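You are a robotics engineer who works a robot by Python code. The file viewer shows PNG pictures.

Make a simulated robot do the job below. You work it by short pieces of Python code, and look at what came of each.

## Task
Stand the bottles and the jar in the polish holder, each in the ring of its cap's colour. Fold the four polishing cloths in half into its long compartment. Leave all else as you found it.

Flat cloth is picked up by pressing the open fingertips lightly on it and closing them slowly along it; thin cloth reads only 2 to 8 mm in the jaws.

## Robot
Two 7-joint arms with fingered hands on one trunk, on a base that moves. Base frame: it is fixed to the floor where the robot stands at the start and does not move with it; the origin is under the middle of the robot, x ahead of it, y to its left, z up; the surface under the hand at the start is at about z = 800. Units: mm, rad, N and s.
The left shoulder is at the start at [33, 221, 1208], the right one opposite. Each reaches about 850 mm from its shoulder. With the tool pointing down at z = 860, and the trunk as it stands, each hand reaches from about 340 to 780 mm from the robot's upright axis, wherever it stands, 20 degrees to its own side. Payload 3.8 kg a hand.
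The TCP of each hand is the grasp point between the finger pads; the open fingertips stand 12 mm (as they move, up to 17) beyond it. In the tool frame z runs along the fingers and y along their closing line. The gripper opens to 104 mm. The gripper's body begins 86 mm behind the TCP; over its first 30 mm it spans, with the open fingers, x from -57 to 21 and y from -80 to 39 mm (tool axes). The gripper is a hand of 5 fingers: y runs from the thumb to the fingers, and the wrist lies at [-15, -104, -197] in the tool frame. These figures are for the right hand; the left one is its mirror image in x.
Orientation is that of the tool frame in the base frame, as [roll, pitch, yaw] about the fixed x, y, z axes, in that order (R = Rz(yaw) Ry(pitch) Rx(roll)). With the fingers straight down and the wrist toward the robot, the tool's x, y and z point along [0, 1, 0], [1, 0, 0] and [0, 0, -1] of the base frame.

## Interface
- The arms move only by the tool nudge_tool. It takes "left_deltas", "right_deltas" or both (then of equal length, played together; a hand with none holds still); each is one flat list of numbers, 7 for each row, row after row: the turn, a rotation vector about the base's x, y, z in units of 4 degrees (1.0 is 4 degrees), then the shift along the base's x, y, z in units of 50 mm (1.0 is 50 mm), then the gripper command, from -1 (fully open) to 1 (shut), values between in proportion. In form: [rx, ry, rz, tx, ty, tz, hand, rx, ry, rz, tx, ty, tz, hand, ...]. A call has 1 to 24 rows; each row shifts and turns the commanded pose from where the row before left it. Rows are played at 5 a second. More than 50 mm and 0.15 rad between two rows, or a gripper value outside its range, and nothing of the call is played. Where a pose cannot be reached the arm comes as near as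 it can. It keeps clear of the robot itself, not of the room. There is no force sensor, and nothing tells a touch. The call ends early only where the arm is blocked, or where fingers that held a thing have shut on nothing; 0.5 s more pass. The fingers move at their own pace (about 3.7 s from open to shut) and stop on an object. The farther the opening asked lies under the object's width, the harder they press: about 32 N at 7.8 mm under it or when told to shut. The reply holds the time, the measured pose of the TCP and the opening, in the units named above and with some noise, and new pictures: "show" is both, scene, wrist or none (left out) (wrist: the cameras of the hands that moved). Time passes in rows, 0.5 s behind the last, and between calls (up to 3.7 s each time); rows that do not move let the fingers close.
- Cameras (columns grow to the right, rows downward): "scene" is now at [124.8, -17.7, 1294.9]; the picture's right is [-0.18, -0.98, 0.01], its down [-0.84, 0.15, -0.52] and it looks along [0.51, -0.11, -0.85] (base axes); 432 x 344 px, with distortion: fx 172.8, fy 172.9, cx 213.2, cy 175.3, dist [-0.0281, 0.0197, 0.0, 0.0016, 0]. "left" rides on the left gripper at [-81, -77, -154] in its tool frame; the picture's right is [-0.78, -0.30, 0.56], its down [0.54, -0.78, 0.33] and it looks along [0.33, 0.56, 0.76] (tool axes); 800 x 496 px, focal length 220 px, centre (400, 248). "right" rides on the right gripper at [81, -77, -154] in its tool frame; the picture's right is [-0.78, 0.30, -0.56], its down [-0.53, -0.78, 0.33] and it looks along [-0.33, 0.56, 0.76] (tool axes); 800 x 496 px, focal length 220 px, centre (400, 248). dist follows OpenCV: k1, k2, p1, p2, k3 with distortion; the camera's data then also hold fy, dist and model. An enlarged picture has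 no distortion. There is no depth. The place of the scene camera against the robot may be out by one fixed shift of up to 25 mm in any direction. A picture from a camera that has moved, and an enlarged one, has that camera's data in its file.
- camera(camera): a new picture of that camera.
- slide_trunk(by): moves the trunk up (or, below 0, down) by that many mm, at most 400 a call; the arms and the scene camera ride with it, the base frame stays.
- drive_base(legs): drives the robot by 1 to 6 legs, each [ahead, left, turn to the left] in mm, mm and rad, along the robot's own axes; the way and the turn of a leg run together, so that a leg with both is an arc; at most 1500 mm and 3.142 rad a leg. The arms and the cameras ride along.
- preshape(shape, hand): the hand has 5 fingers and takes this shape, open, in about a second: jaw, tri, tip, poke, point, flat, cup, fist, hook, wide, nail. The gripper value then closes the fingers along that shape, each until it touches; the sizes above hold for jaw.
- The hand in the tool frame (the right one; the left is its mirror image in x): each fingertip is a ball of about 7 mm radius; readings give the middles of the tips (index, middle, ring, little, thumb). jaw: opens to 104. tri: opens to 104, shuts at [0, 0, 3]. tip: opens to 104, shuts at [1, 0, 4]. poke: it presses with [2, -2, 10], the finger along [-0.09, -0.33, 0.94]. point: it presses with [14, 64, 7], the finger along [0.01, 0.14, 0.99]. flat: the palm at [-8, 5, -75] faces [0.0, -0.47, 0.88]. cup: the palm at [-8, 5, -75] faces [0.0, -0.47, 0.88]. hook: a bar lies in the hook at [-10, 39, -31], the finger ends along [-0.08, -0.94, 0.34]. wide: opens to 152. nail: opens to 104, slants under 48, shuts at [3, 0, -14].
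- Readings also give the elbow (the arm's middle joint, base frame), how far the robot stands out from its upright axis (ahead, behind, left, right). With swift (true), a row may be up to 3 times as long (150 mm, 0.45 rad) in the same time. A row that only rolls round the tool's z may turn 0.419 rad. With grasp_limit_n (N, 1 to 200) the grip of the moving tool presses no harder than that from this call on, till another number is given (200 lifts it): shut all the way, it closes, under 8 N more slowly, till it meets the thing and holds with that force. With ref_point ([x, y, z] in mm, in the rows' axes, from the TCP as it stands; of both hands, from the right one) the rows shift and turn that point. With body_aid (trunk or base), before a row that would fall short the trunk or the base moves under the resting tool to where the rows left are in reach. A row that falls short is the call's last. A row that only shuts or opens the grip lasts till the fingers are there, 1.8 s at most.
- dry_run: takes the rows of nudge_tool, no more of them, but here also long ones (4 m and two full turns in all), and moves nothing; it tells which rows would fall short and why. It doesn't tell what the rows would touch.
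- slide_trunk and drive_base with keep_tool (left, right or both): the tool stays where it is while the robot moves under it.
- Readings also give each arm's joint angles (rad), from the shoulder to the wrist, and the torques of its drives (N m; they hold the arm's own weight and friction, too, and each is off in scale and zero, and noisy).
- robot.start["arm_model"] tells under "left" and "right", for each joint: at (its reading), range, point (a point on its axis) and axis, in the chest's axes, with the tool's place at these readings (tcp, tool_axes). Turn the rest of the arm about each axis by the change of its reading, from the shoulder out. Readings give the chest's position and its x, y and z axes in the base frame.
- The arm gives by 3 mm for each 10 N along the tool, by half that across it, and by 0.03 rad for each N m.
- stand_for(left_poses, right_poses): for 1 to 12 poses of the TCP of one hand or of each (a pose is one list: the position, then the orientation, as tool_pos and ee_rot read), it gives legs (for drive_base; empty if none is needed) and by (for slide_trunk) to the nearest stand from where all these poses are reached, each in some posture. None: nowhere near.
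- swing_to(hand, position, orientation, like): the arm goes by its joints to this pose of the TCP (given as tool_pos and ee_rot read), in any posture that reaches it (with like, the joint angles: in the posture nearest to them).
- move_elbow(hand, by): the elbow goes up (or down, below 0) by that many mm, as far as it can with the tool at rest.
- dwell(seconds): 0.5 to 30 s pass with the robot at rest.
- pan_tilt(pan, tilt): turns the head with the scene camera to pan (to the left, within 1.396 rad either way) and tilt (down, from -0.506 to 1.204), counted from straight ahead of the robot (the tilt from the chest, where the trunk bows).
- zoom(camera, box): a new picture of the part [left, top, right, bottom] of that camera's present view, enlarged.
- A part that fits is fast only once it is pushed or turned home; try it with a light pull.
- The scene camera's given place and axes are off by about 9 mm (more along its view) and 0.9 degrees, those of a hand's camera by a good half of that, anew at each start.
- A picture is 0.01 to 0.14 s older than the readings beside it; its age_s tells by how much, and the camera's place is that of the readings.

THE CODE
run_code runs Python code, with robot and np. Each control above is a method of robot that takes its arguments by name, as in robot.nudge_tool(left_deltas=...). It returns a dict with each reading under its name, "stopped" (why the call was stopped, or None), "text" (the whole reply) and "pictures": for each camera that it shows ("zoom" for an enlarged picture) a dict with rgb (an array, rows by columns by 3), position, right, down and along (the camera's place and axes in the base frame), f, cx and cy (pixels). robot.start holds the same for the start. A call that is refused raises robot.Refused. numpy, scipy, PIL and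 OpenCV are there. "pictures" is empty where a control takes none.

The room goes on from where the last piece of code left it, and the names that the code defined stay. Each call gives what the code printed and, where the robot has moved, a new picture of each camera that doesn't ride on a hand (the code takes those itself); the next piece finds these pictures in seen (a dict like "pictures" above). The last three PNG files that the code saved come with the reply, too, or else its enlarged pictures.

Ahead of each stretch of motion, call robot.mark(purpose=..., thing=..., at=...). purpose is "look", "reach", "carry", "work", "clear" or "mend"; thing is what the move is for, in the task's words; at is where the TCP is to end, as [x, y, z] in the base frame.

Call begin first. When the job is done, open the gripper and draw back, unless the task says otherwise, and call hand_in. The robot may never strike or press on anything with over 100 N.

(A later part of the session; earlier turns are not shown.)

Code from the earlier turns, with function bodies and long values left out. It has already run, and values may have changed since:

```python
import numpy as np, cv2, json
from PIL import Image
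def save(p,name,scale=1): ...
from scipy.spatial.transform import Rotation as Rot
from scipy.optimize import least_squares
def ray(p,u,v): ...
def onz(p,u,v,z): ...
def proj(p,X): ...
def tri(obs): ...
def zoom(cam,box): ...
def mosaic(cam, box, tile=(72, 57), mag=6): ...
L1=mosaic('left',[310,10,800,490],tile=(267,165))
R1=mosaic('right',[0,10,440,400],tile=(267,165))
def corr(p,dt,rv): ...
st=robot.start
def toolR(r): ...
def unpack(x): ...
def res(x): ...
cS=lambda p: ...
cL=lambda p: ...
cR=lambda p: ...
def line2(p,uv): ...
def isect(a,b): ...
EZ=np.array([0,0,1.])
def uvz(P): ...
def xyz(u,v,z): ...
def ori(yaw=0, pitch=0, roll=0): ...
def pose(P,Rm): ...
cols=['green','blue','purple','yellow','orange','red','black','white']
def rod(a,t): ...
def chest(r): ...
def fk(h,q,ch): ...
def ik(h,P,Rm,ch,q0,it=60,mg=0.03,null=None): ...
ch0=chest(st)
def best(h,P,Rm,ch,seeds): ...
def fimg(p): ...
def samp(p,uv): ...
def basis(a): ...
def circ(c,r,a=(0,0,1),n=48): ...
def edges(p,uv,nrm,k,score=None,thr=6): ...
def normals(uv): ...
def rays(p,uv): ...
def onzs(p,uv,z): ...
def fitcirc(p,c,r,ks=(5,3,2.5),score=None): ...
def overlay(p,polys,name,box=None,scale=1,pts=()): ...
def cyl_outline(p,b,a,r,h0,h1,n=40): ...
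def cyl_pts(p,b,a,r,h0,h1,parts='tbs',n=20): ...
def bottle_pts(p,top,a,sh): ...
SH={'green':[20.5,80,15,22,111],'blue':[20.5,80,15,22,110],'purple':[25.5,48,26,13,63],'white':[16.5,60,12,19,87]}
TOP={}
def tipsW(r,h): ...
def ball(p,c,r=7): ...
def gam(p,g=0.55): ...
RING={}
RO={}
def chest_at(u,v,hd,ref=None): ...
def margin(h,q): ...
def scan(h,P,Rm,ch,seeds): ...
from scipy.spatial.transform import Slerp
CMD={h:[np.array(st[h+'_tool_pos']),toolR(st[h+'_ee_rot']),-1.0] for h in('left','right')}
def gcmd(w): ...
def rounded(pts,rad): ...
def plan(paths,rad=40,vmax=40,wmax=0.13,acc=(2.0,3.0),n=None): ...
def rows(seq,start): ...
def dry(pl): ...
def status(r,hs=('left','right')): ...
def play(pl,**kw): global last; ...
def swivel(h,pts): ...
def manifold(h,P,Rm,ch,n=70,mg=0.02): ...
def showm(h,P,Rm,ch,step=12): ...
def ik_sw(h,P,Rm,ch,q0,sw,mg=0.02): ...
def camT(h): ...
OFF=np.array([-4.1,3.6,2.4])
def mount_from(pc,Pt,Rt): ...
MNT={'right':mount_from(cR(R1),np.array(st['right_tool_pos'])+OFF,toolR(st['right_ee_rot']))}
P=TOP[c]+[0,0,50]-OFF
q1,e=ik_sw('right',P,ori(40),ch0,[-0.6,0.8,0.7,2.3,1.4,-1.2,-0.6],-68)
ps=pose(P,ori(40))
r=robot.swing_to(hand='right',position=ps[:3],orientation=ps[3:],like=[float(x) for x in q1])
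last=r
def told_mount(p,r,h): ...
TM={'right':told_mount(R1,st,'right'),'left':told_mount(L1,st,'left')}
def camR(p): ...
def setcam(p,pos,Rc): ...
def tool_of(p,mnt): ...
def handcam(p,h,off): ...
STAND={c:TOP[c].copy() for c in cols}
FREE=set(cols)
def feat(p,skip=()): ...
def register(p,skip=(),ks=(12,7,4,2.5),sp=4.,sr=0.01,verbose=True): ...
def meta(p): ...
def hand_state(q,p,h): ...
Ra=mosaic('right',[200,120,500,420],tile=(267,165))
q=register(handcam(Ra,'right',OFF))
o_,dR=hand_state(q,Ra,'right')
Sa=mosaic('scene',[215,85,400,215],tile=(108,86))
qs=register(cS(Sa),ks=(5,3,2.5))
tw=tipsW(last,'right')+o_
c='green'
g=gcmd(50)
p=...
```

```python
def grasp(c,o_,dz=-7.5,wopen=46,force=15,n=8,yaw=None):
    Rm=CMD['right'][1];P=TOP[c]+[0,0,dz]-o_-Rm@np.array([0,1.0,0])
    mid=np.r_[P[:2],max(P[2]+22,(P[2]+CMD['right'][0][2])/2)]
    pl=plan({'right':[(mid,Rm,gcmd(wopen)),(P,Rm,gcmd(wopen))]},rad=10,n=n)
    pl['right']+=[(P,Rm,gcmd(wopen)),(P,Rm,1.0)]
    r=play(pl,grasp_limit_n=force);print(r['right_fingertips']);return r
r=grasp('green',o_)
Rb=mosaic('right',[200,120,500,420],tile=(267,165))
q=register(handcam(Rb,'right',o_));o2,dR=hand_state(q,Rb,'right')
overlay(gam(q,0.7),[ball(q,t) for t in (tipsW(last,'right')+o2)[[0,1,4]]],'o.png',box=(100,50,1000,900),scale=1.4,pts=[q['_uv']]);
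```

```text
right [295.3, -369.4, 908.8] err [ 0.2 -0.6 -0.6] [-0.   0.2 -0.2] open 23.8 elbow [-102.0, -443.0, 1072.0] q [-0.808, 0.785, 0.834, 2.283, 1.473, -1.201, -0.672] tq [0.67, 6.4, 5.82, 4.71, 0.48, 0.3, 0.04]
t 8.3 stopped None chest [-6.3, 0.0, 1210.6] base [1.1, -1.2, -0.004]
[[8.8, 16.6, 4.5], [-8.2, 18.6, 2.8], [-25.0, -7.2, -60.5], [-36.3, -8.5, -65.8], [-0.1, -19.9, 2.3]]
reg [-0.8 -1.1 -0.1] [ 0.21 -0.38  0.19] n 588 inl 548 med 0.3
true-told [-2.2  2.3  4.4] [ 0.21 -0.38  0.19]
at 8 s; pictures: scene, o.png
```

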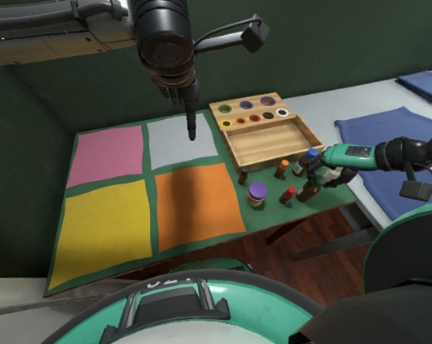

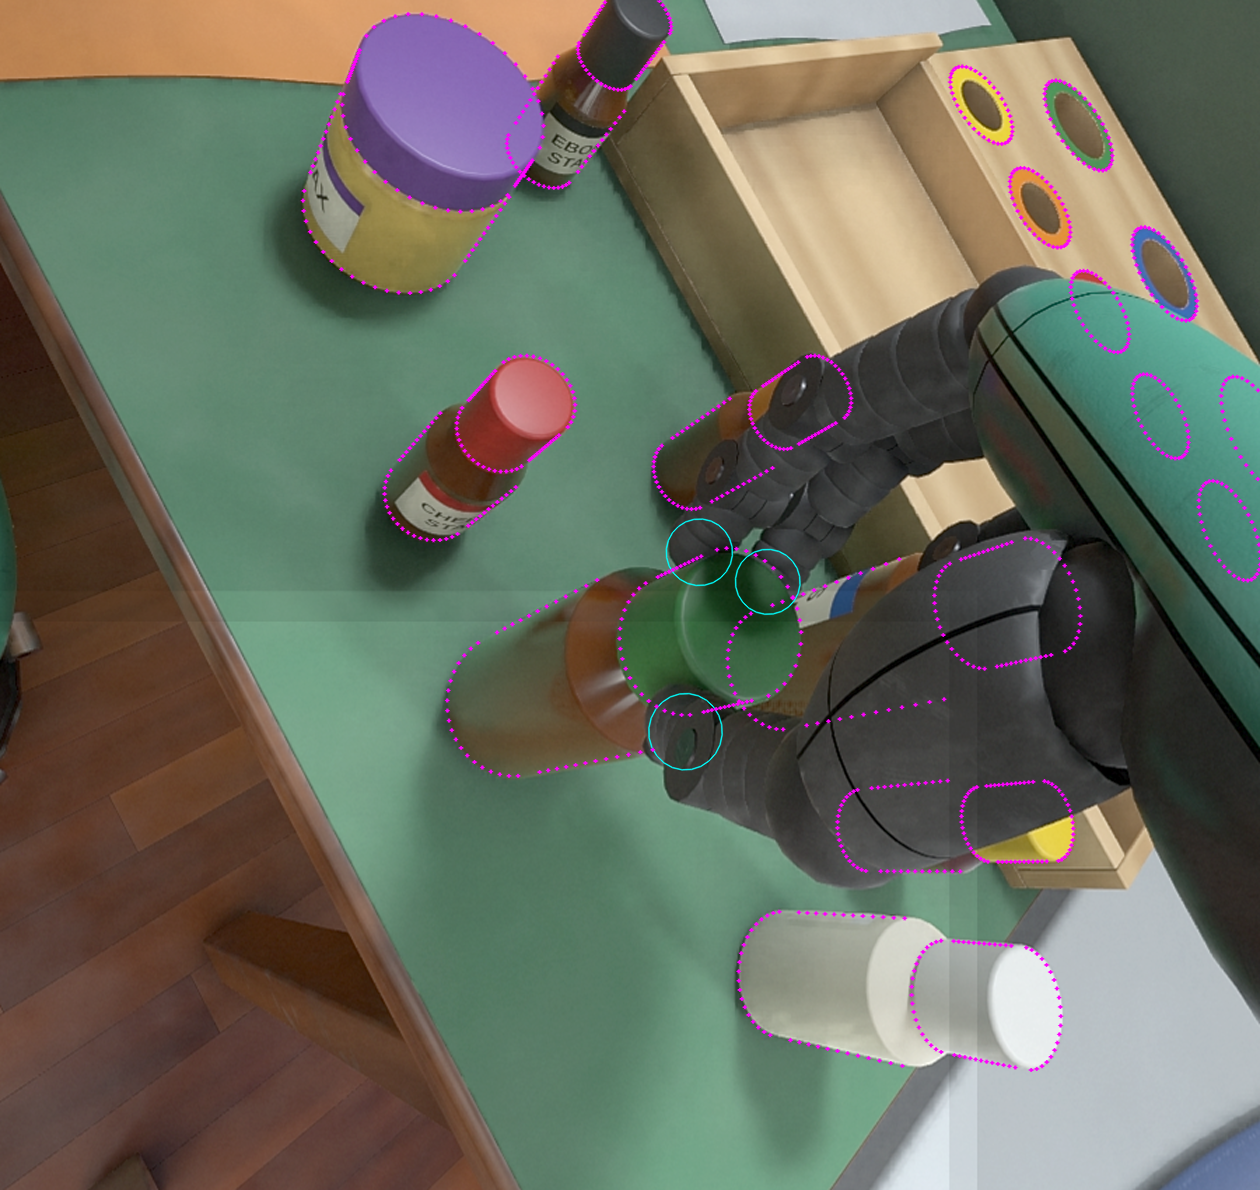

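```python
HELD={}
def note_held(c,q):
    Pm,Rm=tool_of(q,MNT['right']);HELD.update(c=c,top=Rm.T@(TOP[c]-Pm),ax=Rm.T@EZ);STAND.pop(c,None)
def carry(c,yaw,off,zclear,via=None,hover=13,rad=45,go=True,slow=34):
    Rm=ori(yaw);P0,Rs,_=CMD['right'];H=SH[c][4];bot=HELD['top']-HELD['ax']*H
    Pend=RING[c]+[0,0,hover]-Rm@bot-off;zc=zclear+bot[2]-off[2]
    w=[(np.r_[P0[:2],zc],Rs,1.0)]
    if via is not None:
        f=np.linalg.norm(np.array(via)-P0[:2]);f/=f+np.linalg.norm(np.array(via)-Pend[:2])
        w.append((np.r_[via,zc],Slerp([0,1],Rot.from_matrix([Rs,Rm]))(f).as_matrix(),1.0))
    d=Pend[:2]-w[-1][0][:2];d/=np.linalg.norm(d)
    w+=[(np.r_[Pend[:2]-d*8,max(Pend[2]+28,zc-12)],Rm,1.0),(Pend,Rm,1.0)]
    pl=plan({'right':w},rad=[22]+[rad]*(len(w)-2),vmax=slow);t=dry(pl) if len(pl['right'])<=24 else dry(plan({'right':w},rad=[22]+[rad]*(len(w)-2),n=24))
    print(len(pl['right']),t.split('\n')[0])
    if go and t.startswith('every'):
        robot.mark(purpose='carry',thing=NAME[c],at=list(map(float,Pend-[0,0,hover+20])));return play(pl)
NAME={c:c+'-capped bottle' for c in cols};NAME['purple']='jar with the purple lid'
note_held('green',q);print(HELD)
carry('green',0,o2,912,via=[400,-305]);
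```

```text
{'c': 'green', 'top': array([ 0.31125407,  0.61856801, -7.7761963 ]), 'ax': array([-2.31880177e-04,  2.89554762e-03, -9.99995781e-01])}
20 every row is in reach
right [730.4, -213.6, 953.2] err [ 0.2 -0.8 -1.1] [ 0.1 -0.   0.2] open 22.8 elbow [303.0, -284.1, 1112.0] q [1.227, 0.278, -0.653, 0.787, 0.567, -1.127, 0.244] tq [16.16, 1.41, 3.49, 8.23, -0.23, 0.63, 0.11]
t 13.4 stopped None chest [-6.0, -0.0, 1211.7] base [1.1, -1.2, -0.004]
at 13 s; pictures: scene
```

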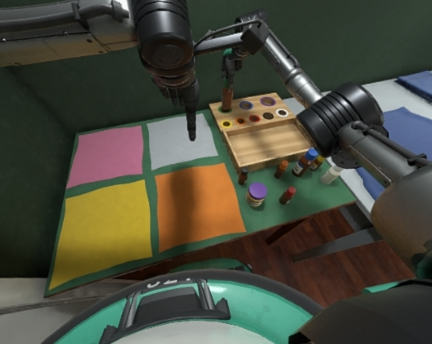

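```python
def boxof(cam,X,m,fix):
    p=robot.camera(camera=cam)['pictures'][cam];uv=proj(fix(p),X);H,W=p['rgb'].shape[:2]
    return [int(max(0,uv[:,0].min()-m)),int(max(0,uv[:,1].min()-m)),int(min(W,uv[:,0].max()+m)),int(min(H,uv[:,1].max()+m))]
def mosaic(cam,box,tile=(72,57)):
    l,t,r,b=box;W,H=(432,344) if cam=='scene' else (800,496);tiles=[]
    def st_(a,b,w,M):
        n=max(1,int(np.ceil((b-a-10)/(w-10))))
        return np.clip(np.linspace(a,b-w,n) if n>1 else np.array([(a+b-w)/2]),0,M-w).astype(int)
    for y in st_(t,b,tile[1],H):
        for x in st_(l,r,tile[0],W): tiles.append(zoom(cam,[int(x),int(y),int(x+tile[0]),int(y+tile[1])]))
    f=max(tt['f'] for tt in tiles)
    x0=min(-tt['cx']/tt['f'] for tt in tiles);x1=max((tt['rgb'].shape[1]-tt['cx'])/tt['f'] for tt in tiles)
    y0=min(-tt['cy']/tt['f'] for tt in tiles);y1=max((tt['rgb'].shape[0]-tt['cy'])/tt['f'] for tt in tiles)
    w=int((x1-x0)*f);h=int((y1-y0)*f);cx=-x0*f;cy=-y0*f;acc=np.zeros((h,w,3),np.float32);wt=np.zeros((h,w),np.float32)
    for tt in tiles:
        s=f/tt['f'];M=np.array([[s,0,cx-s*tt['cx']],[0,s,cy-s*tt['cy']]])
        m=np.zeros(tt['rgb'].shape[:2],np.uint8);m[2:-2,2:-2]=1;m=np.minimum(cv2.distanceTransform(m,cv2.DIST_L2,3),40)
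        a=cv2.warpAffine(tt['rgb'].astype(np.float32),M,(w,h),flags=cv2.INTER_CUBIC);mm=cv2.warpAffine(m,M,(w,h));acc+=a*mm[...,None];wt+=mm
    out=dict(meta(tiles[0]));out.update(f=f,cx=cx,cy=cy,rgb=np.clip(acc/np.maximum(wt,1e-6)[...,None],0,255).astype(np.uint8));return out
def look3(off,cams=('right','left','scene')):
    X=np.vstack([[RING[k] for k in cols],[np.array(last['right_tool_pos'])+[0,0,20]]]);Vw={}
    raw=mosaic('right',[220,130,480,380],tile=(200,124));Vw['right']=register(handcam(raw,'right',off));st_=hand_state(Vw['right'],raw,'right')
    if 'left' in cams: Vw['left']=register(cL(mosaic('left',boxof('left',X,25,cL),tile=(160,99))),ks=(7,4,2.5))
    if 'scene' in cams: Vw['scene']=register(cS(mosaic('scene',boxof('scene',np.vstack([X,TOP['purple']-[30,0,60]]),14,cS),tile=(72,57))),ks=(6,4,2.5))
    return Vw,st_
def fit_held(Vw,c,ks=(9,6,4,2.5),name='o.png',part='all'):
    Pm,Rm=tool_of(Vw['right'],MNT['right']);top0=Pm+Rm@HELD['top'];a0=Rm@HELD['ax'];x=np.r_[top0,a0[:2]/a0[2]];x0=x.copy()
    mk=lambda x:(x[:3],(x[3],x[4],1),SH[c])
    for k in ks:
        E={}
        for v,p in Vw.items():
            uv,nr,lb=bottle_pts(p,*mk(x));e,ok=edges(p,uv,nr,k*(1.4 if v=='right' else 1),thr=6);E[v]=(e,ok,nr)
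        def rs(x):
            r=[]
            for v,p in Vw.items():
                uv,_,lb=bottle_pts(p,*mk(x));e,ok,nr=E[v];d=((e-uv)*nr).sum(1)[ok];r+=list(np.sign(d)*np.sqrt(np.log1p((d/max(0.7,k/4))**2)))
            return np.r_[r,(x[:3]-x0[:3])/1.5,(x[3:]-x0[3:])/0.08]
        x=least_squares(rs,x,x_scale=[1,1,1,.01,.01]).x
    a=np.r_[x[3:],1];a/=np.linalg.norm(a);bot=x[:3]-a*SH[c][4];ims=[]
    for v,p in Vw.items():
        uv,_,lb=bottle_pts(p,*mk(x));e,ok,nr=E[v];d=((e-uv)*nr).sum(1);print(' ',v,'cap inl',(ok&(abs(d)<1.2)&(lb==0)).sum(),'body inl',(ok&(abs(d)<1.2)&(lb==1)).sum(),end=';')
        al=np.vstack([uv,proj(p,circ(RING[c],RO[c]))]);cx,cy=(al.min(0)+al.max(0))/2;s=(al.max(0)-al.min(0)).max()/2+25
        im=overlay(gam(p,0.75),[circ(RING[c],RO[c])],None,box=(cx-s,cy-s,cx+s,cy+s),scale=280/s,pts=[uv[::2]]);cv=np.zeros((570,570,3),np.uint8);im=im[:570,:570];cv[:im.shape[0],:im.shape[1]]=im;ims.append(cv)
    Image.fromarray(np.hstack(ims)).save(name)
    print('\nfoot - ring',(bot-RING[c]).round(2),'lean deg',np.degrees(x[3:]).round(2),'top shift in hand',(x[:3]-top0).round(1))
    HELD.update(top=Rm.T@(x[:3]-Pm),ax=Rm.T@a);return bot,a,Pm
Vw,(o3,dR)=look3(o2)
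bot,a,Pm=fit_held(Vw,'green')
# depth of the holes
p=cL(L1)
for z in(822,819,816,813):
    cz=fitcirc(p,np.r_[RING['purple'][:2],z],27,ks=(2.5,));
overlay(gam(p),[circ(np.r_[RING['purple'][:2],z],27) for z in (842.3,824,820,816)],'o2.png',box=(690,100,880,260),scale=5);
```

```text
reg [0.5 3.1 9. ] [ 0.14  0.02 -0.72] n 35 inl 33 med 0.24
true-told [-2.8  4.8 13.2] [ 0.14  0.02 -0.72]
reg [-0.1 -1.4 -0.4] [ 0.05 -0.02  0.09] n 304 inl 303 med 0.21
reg [-0.1  0.8  0.3] [-0.06  0.02 -0.03] n 621 inl 591 med 0.2
  right cap inl 25 body inl 28;  left cap inl 8 body inl 0;  scene cap inl 11 body inl 2;
foot - ring [-0.63  0.82 18.32] lean deg [0.08 0.12] top shift in hand [-0.7 -0.7 -2.5]
at 13 s; pictures: o.png, o2.png
```

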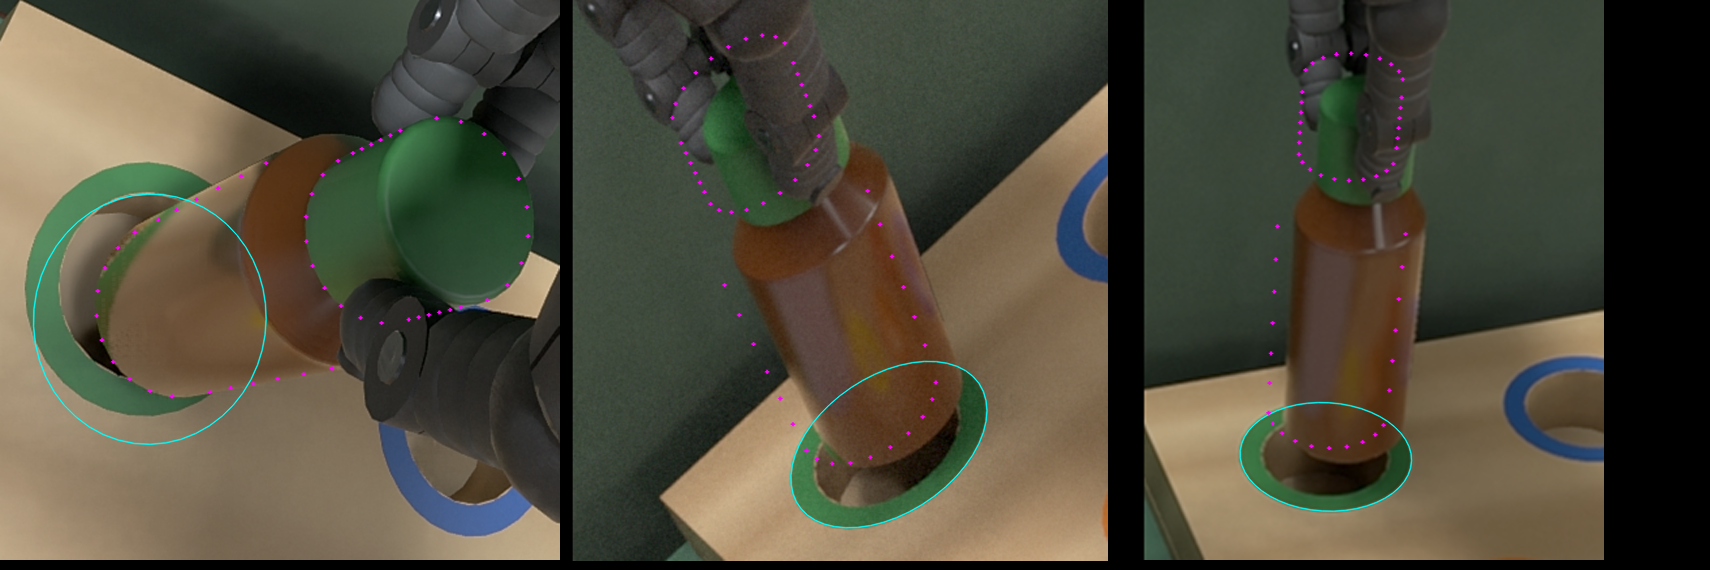

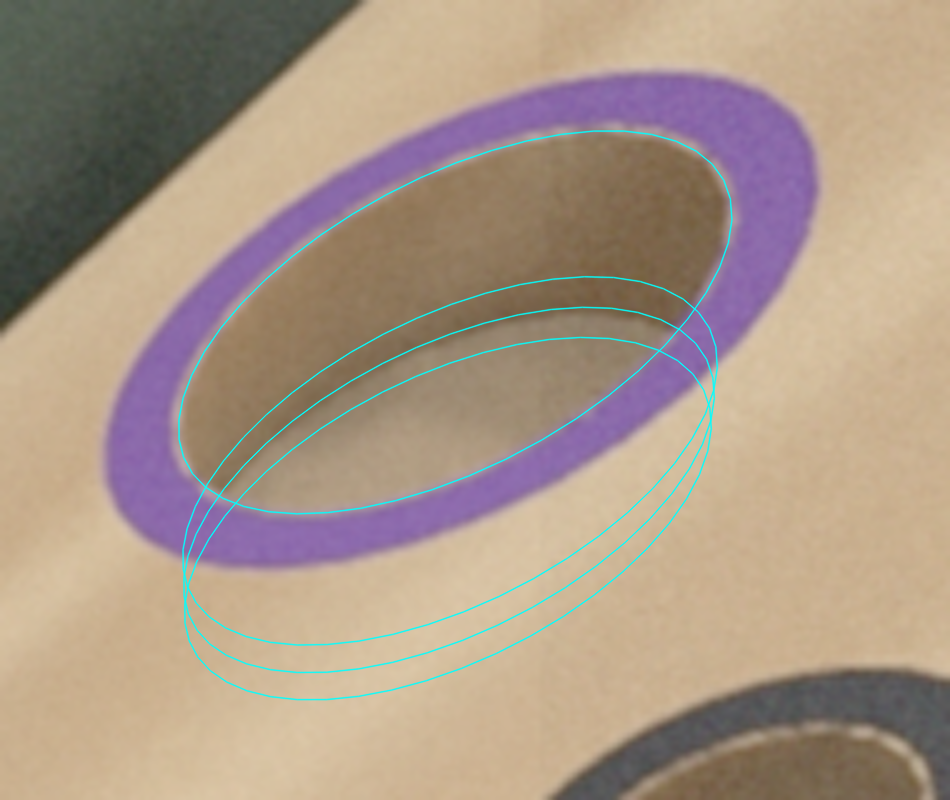

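```python
HELD.update(top=np.array([0.31,0.62,-7.78]),ax=np.array([0,0.003,-1.]))
def _n(c): return c/(c.max(-1,keepdims=True)+12)
SC={'green':lambda c:100*(_n(c)[...,1]-_n(c)[...,0]),'blue':lambda c:100*(_n(c)[...,2]-_n(c)[...,0]),'purple':lambda c:100*(_n(c)[...,2]-_n(c)[...,1]),
'yellow':lambda c:100*(_n(c)[...,1]-_n(c)[...,2]),'orange':lambda c:100*(_n(c)[...,0]-_n(c)[...,2]),'red':lambda c:100*(_n(c)[...,0]-_n(c)[...,1]),
'black':lambda c:-40*np.log(c.mean(-1)+15),'white':lambda c:100*_n(c)[...,2]}
def feats(p,skip=()):
    F=[];H,W=p['rgb'].shape[:2]
    vis=lambda X:((np.array(X)-p['position'])@p['along']>50)
    for c in cols:
        if vis(RING[c]): uv=proj(p,circ(RING[c],RO[c],n=48));F.append((uv,normals(uv),SC[c]))
        else: F.append(None)
        if c in STAND and c not in skip and vis(STAND[c]) and c in FREE:
            uv,nr,lb=bottle_pts(p,STAND[c],(0,0,1),SH[c]);F.append((uv,nr,None))
        else: F.append(None)
    return F
def coarse(p,rng=10):
    fimg(p);A=[];B=[];S_=[]
    sm=dict(p);sm['_f']=cv2.GaussianBlur(p['_f'],(0,0),1.5)
    cs=[c for c in cols if (RING[c]-p['position'])@p['along']>50]
    A=np.vstack([circ(RING[c],RO[c]-2.5,n=24) for c in cs]);B=np.vstack([circ(RING[c],RO[c]+2.5,n=24) for c in cs]);best=(-1e9,None)
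    for dx in np.arange(-rng,rng+.1,2):
        for dy in np.arange(-rng,rng+.1,2):
            for dz in(-6,-3,0,3,6):
                d=np.array([dx,dy,dz]);a=samp(sm,proj(p,A-d)).reshape(len(cs),24,3);b=samp(sm,proj(p,B-d)).reshape(len(cs),24,3)
                s=sum((np.clip(SC[c](a[i])-SC[c](b[i]),0,25)*(a[i].sum(1)>1)*(b[i].sum(1)>1)).sum() for i,c in enumerate(cs))-0.5*d@d
                if s>best[0]:best=(s,d)
    return best[1]
def register(p,skip=(),ks=(10,6,4,2.5),sp=5.,sr=0.008,verbose=True,co=False):
    fimg(p);x=np.zeros(6)
    if co: x[:3]=coarse(p)
    for k in ks:
        F=feats(corr(p,x[:3],x[3:]),skip);idx=[i for i,f in enumerate(F) if f is not None]
        E=[edges(p,F[i][0],F[i][1],k,score=F[i][2],thr=9 if F[i][2] is None else 5) for i in idx]
        e=np.vstack([a for a,b in E]);ok=np.concatenate([b for a,b in E]);nr=np.vstack([F[i][1] for i in idx])
        def uvs(x):
            F=feats(corr(p,x[:3],x[3:]),skip);return np.vstack([F[i][0] for i in idx])
        def rs(x):
            d=((e-uvs(x))*nr).sum(1)[ok];s=max(0.7,k/4)
            return np.r_[np.sign(d)*np.sqrt(np.log1p((d/s)**2))*0.6,x[:3]/sp,x[3:]/sr]
        x=least_squares(rs,x,x_scale=[1,1,1,.003,.003,.003]).x
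    q=corr(p,x[:3],x[3:]);uv=uvs(x);d=((e-uv)*nr).sum(1)[ok]
    if verbose: print('reg',x[:3].round(1),np.degrees(x[3:]).round(2),'n',ok.sum(),'inl',(abs(d)<1.2).sum(),'med',np.median(abs(d)).round(2))
    q['_uv']=uv;return q
def look3(off,cams=('right','left','scene')):
    X=np.vstack([[RING[k] for k in cols],[np.array(last['right_tool_pos'])+[0,0,20]]]);Vw={}
    p0=robot.camera(camera='right')['pictures']['right'];uv=proj(handcam(p0,'right',off),X)
    bx=[int(np.clip(uv[:,0].min()-45,60,280)),int(np.clip(uv[:,1].min()-45,10,220)),int(np.clip(uv[:,0].max()+40,420,520)),int(np.clip(uv[:,1].max()+50,360,496))]
    raw=mosaic('right',bx,tile=(200,124));Vw['right']=register(handcam(raw,'right',off),co=True,ks=(10,6,4,3));st_=hand_state(Vw['right'],raw,'right')
    if 'left' in cams: Vw['left']=register(cL(mosaic('left',boxof('left',X,25,cL),tile=(160,99))),ks=(8,4,2.5))
    if 'scene' in cams: Vw['scene']=register(cS(mosaic('scene',boxof('scene',np.vstack([X,TOP['purple']-[30,0,60]]),14,cS),tile=(72,57))),ks=(6,4,2.5))
    return Vw,st_
Vw,(o3,dR)=look3(o2)
overlay(Vw['right'],[],'o2.png',pts=[Vw['right']['_uv']]);
bot,a,Pm=fit_held(Vw,'green')
```

```text
reg [-9.  -2.7  0. ] [-0.36 -0.77  0.68] n 322 inl 307 med 0.35
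true-told [-8.2 -0.4  6. ] [-0.36 -0.77  0.68]
reg [-0.6 -1.7  0.1] [ 0.09 -0.02  0.12] n 359 inl 355 med 0.25
reg [0.1 1.2 0.6] [-0.08  0.05 -0.03] n 679 inl 672 med 0.25
  right cap inl 40 body inl 19;  left cap inl 42 body inl 27;  scene cap inl 46 body inl 35;
foot - ring [-4.43 -3.94 14.87] lean deg [-1.71  0.68] top shift in hand [-2.4  0.8  1.2]
at 13 s; pictures: o2.png, o.png
```

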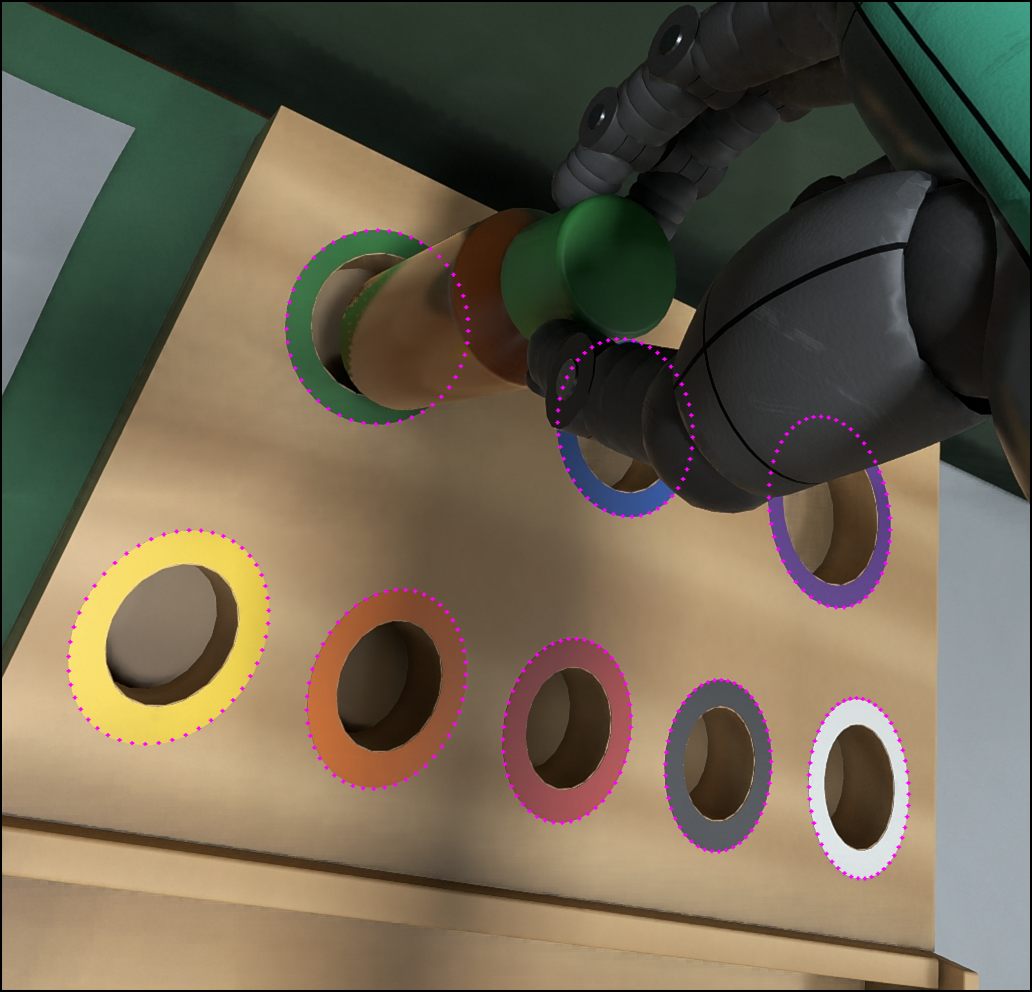

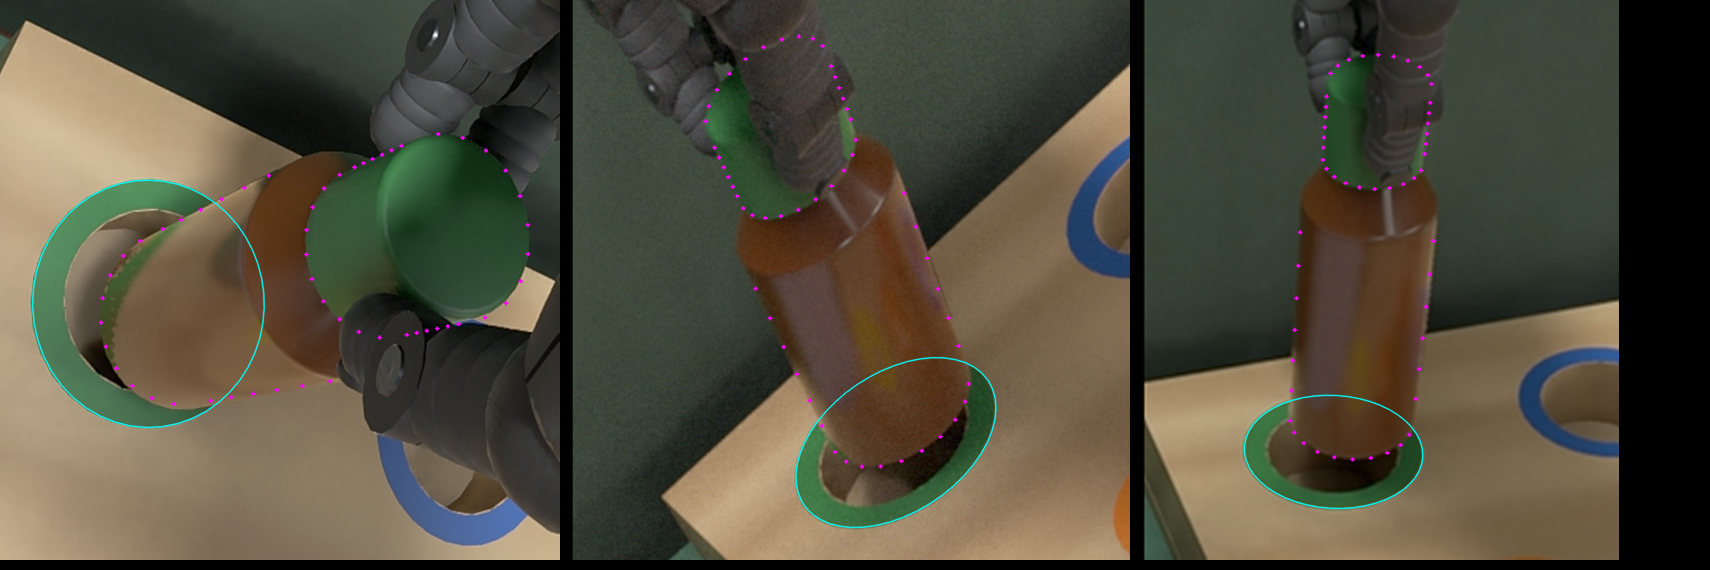

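```python
SH['green']=[20.6,80,14.9,22.6,110.8];SH['blue']=list(SH['green'])
for c in('yellow','orange','red','black'):SH[c]=[13.4,46,10.45,22.6,74.6]
SH['white']=[16.6,60,12.4,23.5,89.8];SH['purple']=[25.5,46,25.3,16,62.5]
def fit_held(Vw,c,ks=(9,6,4,2.5),name='o.png',sp=4.,upd=True,size=330):
    Pm,Rm=tool_of(Vw['right'],MNT['right']);top0=Pm+Rm@HELD['top'];a0=Rm@HELD['ax'];x=np.r_[top0,a0[:2]/a0[2]];x0=x.copy()
    mk=lambda x:(x[:3],(x[3],x[4],1),SH[c])
    for k in ks:
        E={}
        for v,p in Vw.items():
            uv,nr,lb=bottle_pts(p,*mk(x));kk=k*(1.4 if v=='right' else 1);e,ok=edges(p,uv,nr,kk,thr=5)
            if c not in('black','white'):
                e2,ok2=edges(p,uv,nr,kk,score=SC[c],thr=5);e[lb==0]=e2[lb==0];ok[lb==0]=ok2[lb==0]
            E[v]=(e,ok,nr)
        def rs(x):
            r=[]
            for v,p in Vw.items():
                uv,_,lb=bottle_pts(p,*mk(x));e,ok,nr=E[v];d=((e-uv)*nr).sum(1)[ok];r+=list(np.sign(d)*np.sqrt(np.log1p((d/max(1.0,k/3))**2)))
            return np.r_[r,(x[:3]-x0[:3])/sp,(x[3:]-x0[3:])/0.1]
        x=least_squares(rs,x,x_scale=[1,1,1,.01,.01]).x
    a=np.r_[x[3:],1];a/=np.linalg.norm(a);bot=x[:3]-a*SH[c][4];ims=[]
    for v,p in Vw.items():
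        uv,_,lb=bottle_pts(p,*mk(x));e,ok,nr=E[v];d=((e-uv)*nr).sum(1);print(' ',v,'cap inl',(ok&(abs(d)<1.2)&(lb==0)).sum(),'body inl',(ok&(abs(d)<1.2)&(lb==1)).sum(),end=';')
        al=np.vstack([uv,proj(p,circ(RING[c],RO[c]))]);cx,cy=(al.min(0)+al.max(0))/2;s=(al.max(0)-al.min(0)).max()/2+10
        im=overlay(gam(p,0.75),[circ(RING[c],RO[c])],None,box=(cx-s,cy-s,cx+s,cy+s),scale=size/s,pts=[uv[::2]]);cv=np.zeros((2*size,2*size,3),np.uint8);im=im[:2*size,:2*size];cv[:im.shape[0],:im.shape[1]]=im
        ims.append(cv if v=='right' else cv[:,size//4:-size//4])
    Image.fromarray(np.hstack(ims)).save(name)
    print('\nfoot - ring',(bot-RING[c]).round(2),'lean deg',np.degrees(x[3:]).round(2),'top in hand',(Rm.T@(x[:3]-Pm)).round(1))
    if upd: HELD.update(top=Rm.T@(x[:3]-Pm),ax=Rm.T@a)
    return bot,a,Pm
HELD.update(top=np.array([0.31,0.62,-7.78]),ax=np.array([0,0.003,-1.]))
for sub in (['right'],['right','left'],['right','scene'],['right','left','scene']):
    bot,a,Pm=fit_held({k:Vw[k] for k in sub},'green',upd=False)
```

```text
right cap inl 41 body inl 33;
foot - ring [-4.52 -4.53 13.49] lean deg [-1.    0.49] top in hand [ 0.1 -0.5 -7.3]
  right cap inl 38 body inl 35;  left cap inl 37 body inl 34;
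foot - ring [-4.86 -4.17 15.57] lean deg [-1.52  0.78] top in hand [ 1.1 -1.8 -9.3]
  right cap inl 37 body inl 35;  scene cap inl 37 body inl 34;
foot - ring [-4.93 -4.12 15.46] lean deg [-1.42  0.71] top in hand [ 1.  -1.7 -9.2]
  right cap inl 38 body inl 32;  left cap inl 36 body inl 33;  scene cap inl 37 body inl 34;
foot - ring [-4.82 -4.18 15.6 ] lean deg [-1.57  0.8 ] top in hand [ 1.1 -1.9 -9.4]
at 13 s; pictures: o.png
```

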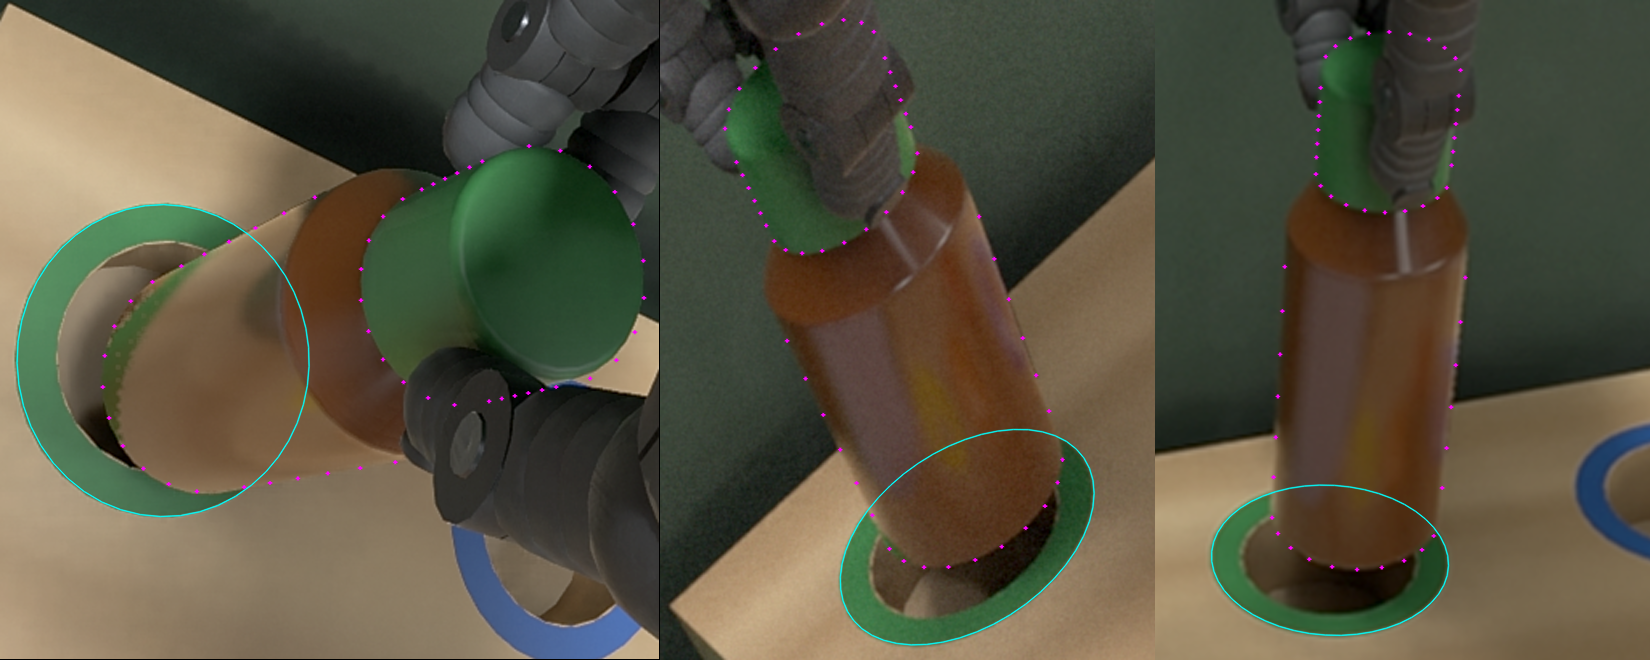

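```python
ZF=819.0
def insert(c,bot,a,Pm,gap=0.6,go=True):
    P0,Rs,_=CMD['right'];ax=np.cross(a,EZ);dRm=Rot.from_rotvec(ax).as_matrix();lev=Pm-bot
    sh=dRm@lev-lev+np.r_[RING[c][:2]-bot[:2],0];h=bot[2]-RING[c][2]
    Pa=P0+sh-[0,0,max(0,h-6)];Pb=P0+sh+[0,0,ZF+gap-bot[2]];Rn=dRm@Rs
    seq=[(P0+(Pa-P0)*[.55,.55,.3],Slerp([0,1],Rot.from_matrix([Rs,Rn]))(.55).as_matrix(),1.0),(P0+(Pa-P0)*[1,1,.65],Rn,1.0),(Pa,Rn,1.0)]
    seq+=[(Pa+(Pb-Pa)*f,Rn,1.0) for f in(0.13,0.32,0.56,0.78,0.93,1)]
    t=dry({'right':seq});print(t.split('\n')[0],sh.round(1))
    if go and t.startswith('every'): return play({'right':seq})
bot,a,Pm=fit_held(Vw,'green')
insert('green',bot,a,Pm)
Vw,(o4,dR)=look3(o3)
bot,a,Pm=fit_held(Vw,'green',upd=False)
```

```text
right cap inl 38 body inl 32;  left cap inl 36 body inl 33;  scene cap inl 37 body inl 34;
foot - ring [-4.82 -4.18 15.6 ] lean deg [-1.57  0.8 ] top in hand [ 1.1 -1.9 -9.4]
every row is in reach [ 7.6  2.8 -0. ]
right [738.4, -210.3, 915.7] err [ 0.6 -0.2 -0.3] [ 0.1 -0.3  0.1] open 22.8 elbow [309.8, -260.0, 1120.0] q [1.262, 0.195, -0.648, 0.564, 0.576, -1.009, 0.178] tq [16.19, 0.32, 2.83, 8.17, -0.01, 0.6, 0.03]
t 15.6 stopped None chest [-6.2, -0.2, 1211.7] base [1.1, -1.2, -0.004]
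reg [-2.6 -0.3 -0.8] [-0.36 -0.78  0.67] n 326 inl 302 med 0.42
true-told [-7.8 -0.8  6.7] [-0.36 -0.78  0.67]
reg [-0.4 -1.6 -0. ] [ 0.08 -0.01  0.12] n 361 inl 353 med 0.26
reg [0.  1.8 0.7] [-0.1   0.05 -0.07] n 657 inl 652 med 0.27
  right cap inl 35 body inl 20;  left cap inl 36 body inl 14;  scene cap inl 40 body inl 16;
foot - ring [  1.    -1.01 -21.95] lean deg [0.03 0.38] top in hand [ 1.  -1.4 -8.8]
at 16 s; pictures: scene, o.png
```

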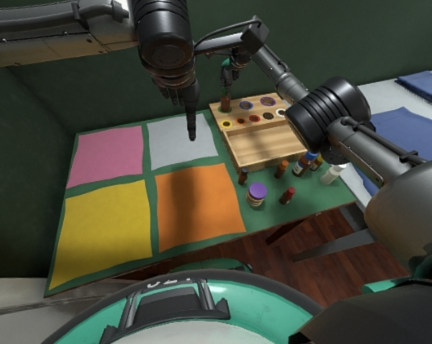

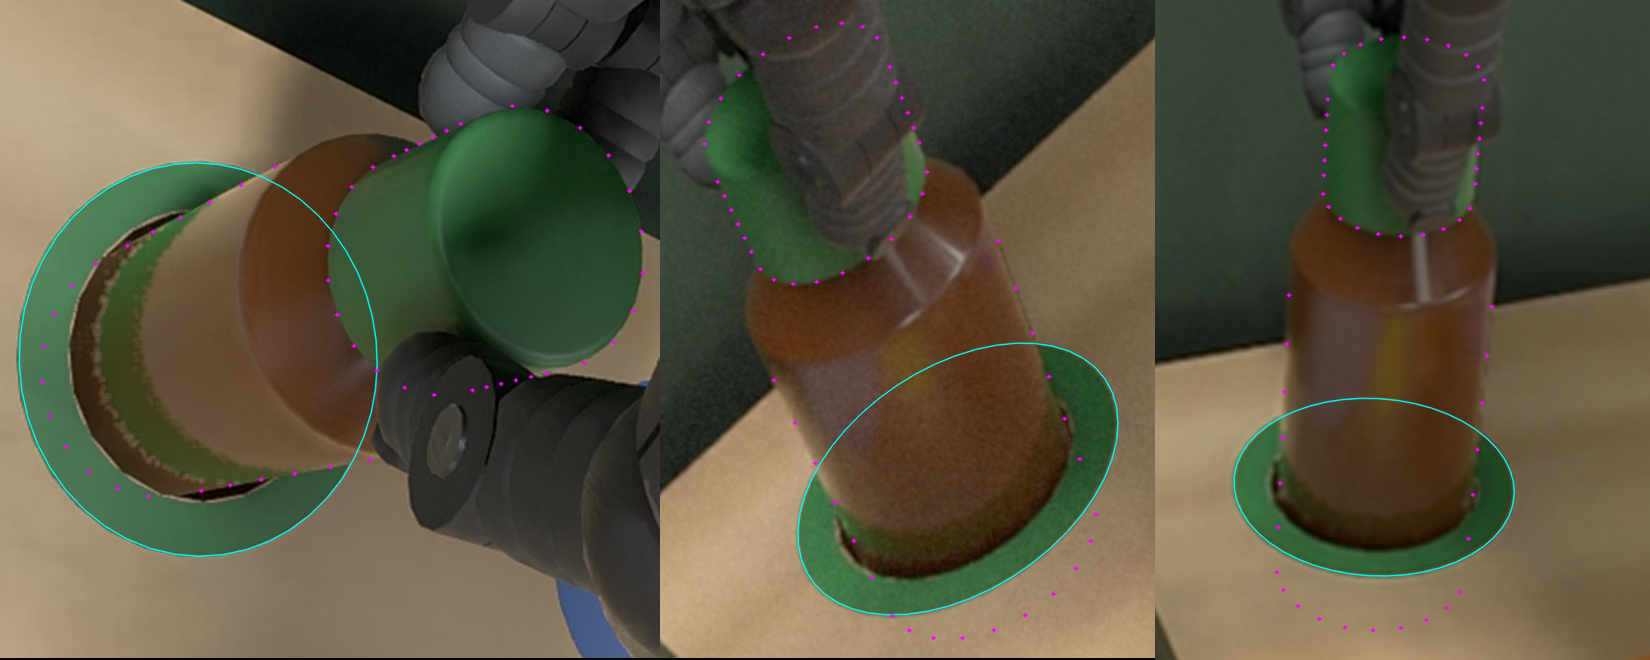

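```python
def release_go(c,nxt,yaw,off,wrel=46,wnext=46,zup=None,above=30,sink=1.0,go=True,via=None):
    P0,Rs,_=CMD['right'];g=gcmd(wrel);Pn=TOP[nxt]+[0,0,above]-off;Rn=ori(yaw)
    P1=P0-[0,0,sink];zup=zup or P0[2]+48
    head=[(P1,Rs,1.0),(P1,Rs,g)] if sink else [(P1,Rs,g)]
    keep=list(CMD['right']);CMD['right']=[P1,Rs,g]
    w=[(np.r_[P1[:2],zup],Rs,g),(np.r_[Pn[:2],max(Pn[2]+18,zup-25)],Rn,gcmd(wnext)),(Pn,Rn,gcmd(wnext))]
    pl=plan({'right':w},rad=[20,30],vmax=44,wmax=0.14);CMD['right']=keep
    t=dry({'right':head+pl['right']});print(len(pl['right']),t.split('\n')[0])
    if go and t.startswith('every'):
        robot.mark(purpose='clear',thing=NAME[c],at=list(map(float,np.r_[P1[:2],zup])));play({'right':head})
        STAND[c]=np.r_[RING[c][:2],ZF+SH[c][4]];FREE.discard(c)
        robot.mark(purpose='reach',thing=NAME[nxt],at=list(map(float,TOP[nxt]-[0,0,7.5]-off)));return play(pl)
def prelook(c,off):
    raw=mosaic('right',[190,110,500,420],tile=(267,165));q=register(handcam(raw,'right',off),ks=(12,7,4,2.5),sr=0.006);o,dR=hand_state(q,raw,'right')
    # where this very bottle stands in this picture
    x=np.zeros(2)
    for k in(5,3):
        uv,nr,lb=bottle_pts(q,TOP[c]+[*x,0],(0,0,1),SH[c]);e,ok=edges(q,uv,nr,k,thr=6)
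        x=least_squares(lambda x:((e-bottle_pts(q,TOP[c]+[*x,0],(0,0,1),SH[c])[0])*nr).sum(1)[ok],x,loss='cauchy').x
    print('bottle residual',x.round(2));overlay(gam(q,0.8),[],'o.png',box=(100,50,1000,900),pts=[q['_uv'][::2]]);return o-[*x,0],q
OPICK=o2.copy()
release_go('green','blue',15,OPICK)
o_,q=prelook('blue',OPICK)
```

```text
13 every row is in reach
right [738.0, -210.3, 914.3] err [ 0.2 -0.2 -0.7] [ 0.1 -0.3  0.2] open 46.4 elbow [310.0, -261.1, 1120.0] q [1.258, 0.195, -0.648, 0.565, 0.576, -1.005, 0.178] tq [15.67, 0.72, 2.19, 8.45, -0.08, 0.47, 0.07]
t 17.3 stopped None chest [-6.3, -0.1, 1211.7] base [1.1, -1.2, -0.004]
right [388.3, -396.9, 946.6] err [ 0.9 -0.1  0. ] [ 0.2 -0.   0.1] open 46.4 elbow [-25.0, -465.0, 1055.0] q [-0.436, 0.927, 0.637, 2.171, 1.178, -1.239, -0.098] tq [3.91, 10.0, 6.13, 4.31, 0.06, 0.45, 0.11]
t 20.4 stopped None chest [-5.9, -0.2, 1210.1] base [1.1, -1.2, -0.004]
reg [-2.   0.6 -0.9] [-0.19 -0.28  0.23] n 723 inl 719 med 0.34
true-told [-3.2  2.8  4.2] [-0.19 -0.28  0.23]
bottle residual [-0.15  0.11]
at 20 s; pictures: scene, o.png
```

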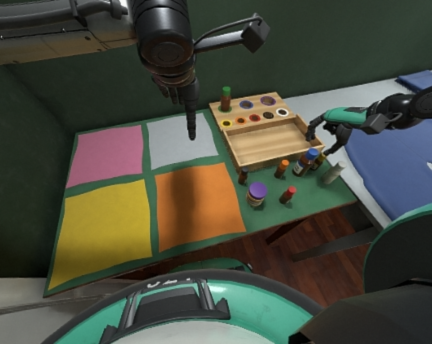

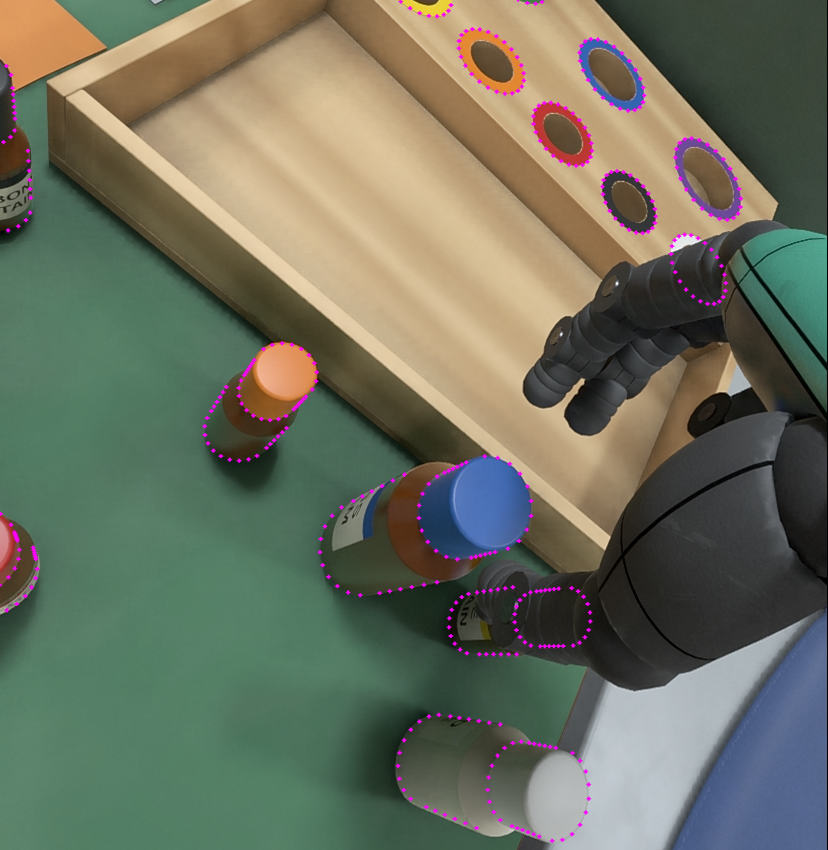

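```python
OPL=np.array([-8.,-0.5,6.5]);c='blue';g=gcmd(46)
for y in(0,-10,-20,-30):
    p=plan({'right':[(TOP[c]-[0,0,8]-o_,ori(15),g),(TOP[c]+[0,0,65]-o_,ori(15),g),(RING[c]+[-10,0,150]-OPL,ori(y),g),(RING[c]+[3,0,79]-OPL,ori(y),g)]},rad=0,n=24)
    qq,ep,er,pts=ik('right',RING[c]+[3,0,79]-OPL,ori(y),ch0,[1.2,.3,-.65,.6,.5,-1,.2])
    print(y,dry(p).split('\n')[0],qq.round(2),round(ep,1))
```

```text
0 right hand would fall short: row 23 (row 23: the arm is stretched; short by 7.0 mm and 0.0 rad; the last pose is in reach with the trunk moved by -150.0 mm; with body_aid the robot looks for a place from which the rows are in reach) [ 1.45  0.19 -0.62  0.09  0.75 -0.81 -0.19] 5.2
-10 every row is in reach [ 1.41  0.19 -0.59  0.19  0.55 -0.85  0.12] 0.7
-20 every row is in reach [ 1.41  0.16 -0.63  0.19  0.42 -0.88  0.39] 0.7
-30 right hand would fall short: row 23 (row 23: the arm is stretched; short by 7.0 mm and 0.0 rad; the last pose is in reach with the trunk moved by -150.0 mm; with body_aid the robot looks for a place from which the rows are in reach) [ 1.38  0.17 -0.7   0.29  0.33 -0.97  0.66] 4.8
at 20 s; pictures: scene
```

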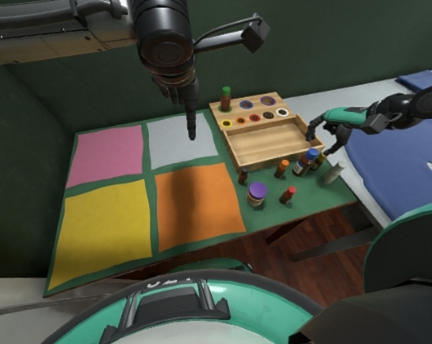

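```python
seedN=[np.array([-0.6,0.9,0.7,2.3,1.4,-1.2,-0.6]),np.array([-0.3,0.9,0.5,2.1,1.5,-1.3,-1.1])];seedF=[np.array([1.1,.4,-.65,.9,.5,-1.1,.2])]
def okp(P,y,ch,seeds):
    b=-1
    for s_ in seeds:
        q,ep,er,pts=ik('right',np.array(P,float),ori(y),ch,s_,it=40,mg=0.08)
        if ep<1 and er<0.01 and q[3]>0.42:return True
    return False
for (u,v,hd) in [(0,-60,0.1),(0,-100,0.1),(0,-140,0.1),(20,-80,0.1),(0,-80,0.16)]:
    ch=chest_at(u,v,hd);print('base',u,v,hd)
    for c in cols[1:]:
        pk=[y for y in range(0,121,15) if okp(TOP[c]-[0,0,8]-OPICK,y,ch,seedN) and okp(TOP[c]+[0,0,55]-OPICK,y,ch,seedN)]
        pl=[y for y in range(-30,31,10) if okp(np.r_[RING[c][:2],ZF+SH[c][4]-7.5]-OPL+[3,0,0],y,ch,seedF)]
        print('  ',c,pk,pl)
```

```text
base 0 -60 0.1
   blue [15, 30, 45, 60, 75, 90, 105, 120] [-30, -20, -10, 0, 10, 20]
   purple [90, 105, 120] []
   yellow [0, 15, 30, 45, 60, 75, 90, 105, 120] [-30, -20, -10, 0, 10, 20, 30]
   orange [30, 45, 60, 75, 90, 105, 120] [-30, -20, -10, 0, 10, 20, 30]
   red [90, 105, 120] [-30, -20, -10, 0, 10, 20, 30]
   black [45, 60, 75, 90, 105, 120] [-30, -20, -10, 0, 10, 20, 30]
   white [0, 15, 30, 45, 60, 75, 90, 105, 120] [-30, -20, -10, 0, 10, 20, 30]
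base 0 -100 0.1
   blue [30, 45, 60, 75, 90, 105, 120] [-30, -20, -10, 0, 10, 20, 30]
   purple [90, 105, 120] [-30, -20, -10, 0]
   yellow [0, 15, 30, 45, 60, 75, 90, 105, 120] [-30, -20, -10, 0, 10, 20, 30]
   orange [45, 60, 75, 90, 105, 120] [-30, -20, -10, 0, 10, 20, 30]
   red [90, 105, 120] [-30, -20, -10, 0, 10, 20, 30]
   black [60, 75, 90, 105, 120] [-30, -20, -10, 0, 10, 20, 30]
   white [15, 30, 45, 60, 75, 90, 105, 120] [-30, -20, -10, 0, 10, 20, 30]
base 0 -140 0.1
   blue [45, 60, 75, 90, 105, 120] [-30, -20, -10, 0, 10, 20, 30]
   purple [90, 105, 120] [-30, -20, -10, 0, 10]
   yellow [15, 30, 45, 60, 75, 90, 105, 120] [-30, -20, -10, 0, 10, 20, 30]
   orange [60, 75, 90, 105, 120] [-30, -20, -10, 0, 10, 20, 30]
   red [105, 120] [-30, -20, -10, 0, 10, 20, 30]
   black [45, 60, 75, 90, 105, 120] [-30, -20, -10, 0, 10, 20, 30]
   white [30, 45, 60, 75, 90, 105, 120] [-30, -20, -10, 0, 10, 20, 30]
base 20 -80 0.1
   blue [30, 45, 60, 75, 90, 105, 120] [-30, -20, -10, 0, 10, 20, 30]
   purple [105, 120] [-30, -20, -10, 0, 10]
   yellow [0, 15, 30, 45, 60, 75, 90, 105, 120] [-30, -20, -10, 0, 10, 20, 30]
   orange [45, 60, 75, 90, 105, 120] [-30, -20, -10, 0, 10, 20, 30]
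   red [105, 120] [-30, -20, -10, 0, 10, 20, 30]
   black [60, 75, 90, 105, 120] [-30, -20, -10, 0, 10, 20, 30]
   white [15, 30, 45, 60, 75, 90, 105, 120] [-30, -20, -10, 0, 10, 20, 30]
base 0 -80 0.16
   blue [30, 45, 60, 75, 90, 105, 120] [-30, -20, -10, 0, 10, 20, 30]
   purple [90, 105, 120] [-30, -20, -10, 0]
   yellow [0, 15, 30, 45, 60, 75, 90, 105, 120] [-30, -20, -10, 0, 10, 20, 30]
   orange [45, 60, 75, 90, 105, 120] [-30, -20, -10, 0, 10, 20, 30]
   red [90, 105, 120] [-30, -20, -10, 0, 10, 20, 30]
   black [60, 75, 90, 105, 120] [-30, -20, -10, 0, 10, 20, 30]
   white [15, 30, 45, 60, 75, 90, 105, 120] [-30, -20, -10, 0, 10, 20, 30]
at 20 s; pictures: none, as the robot has not moved
```

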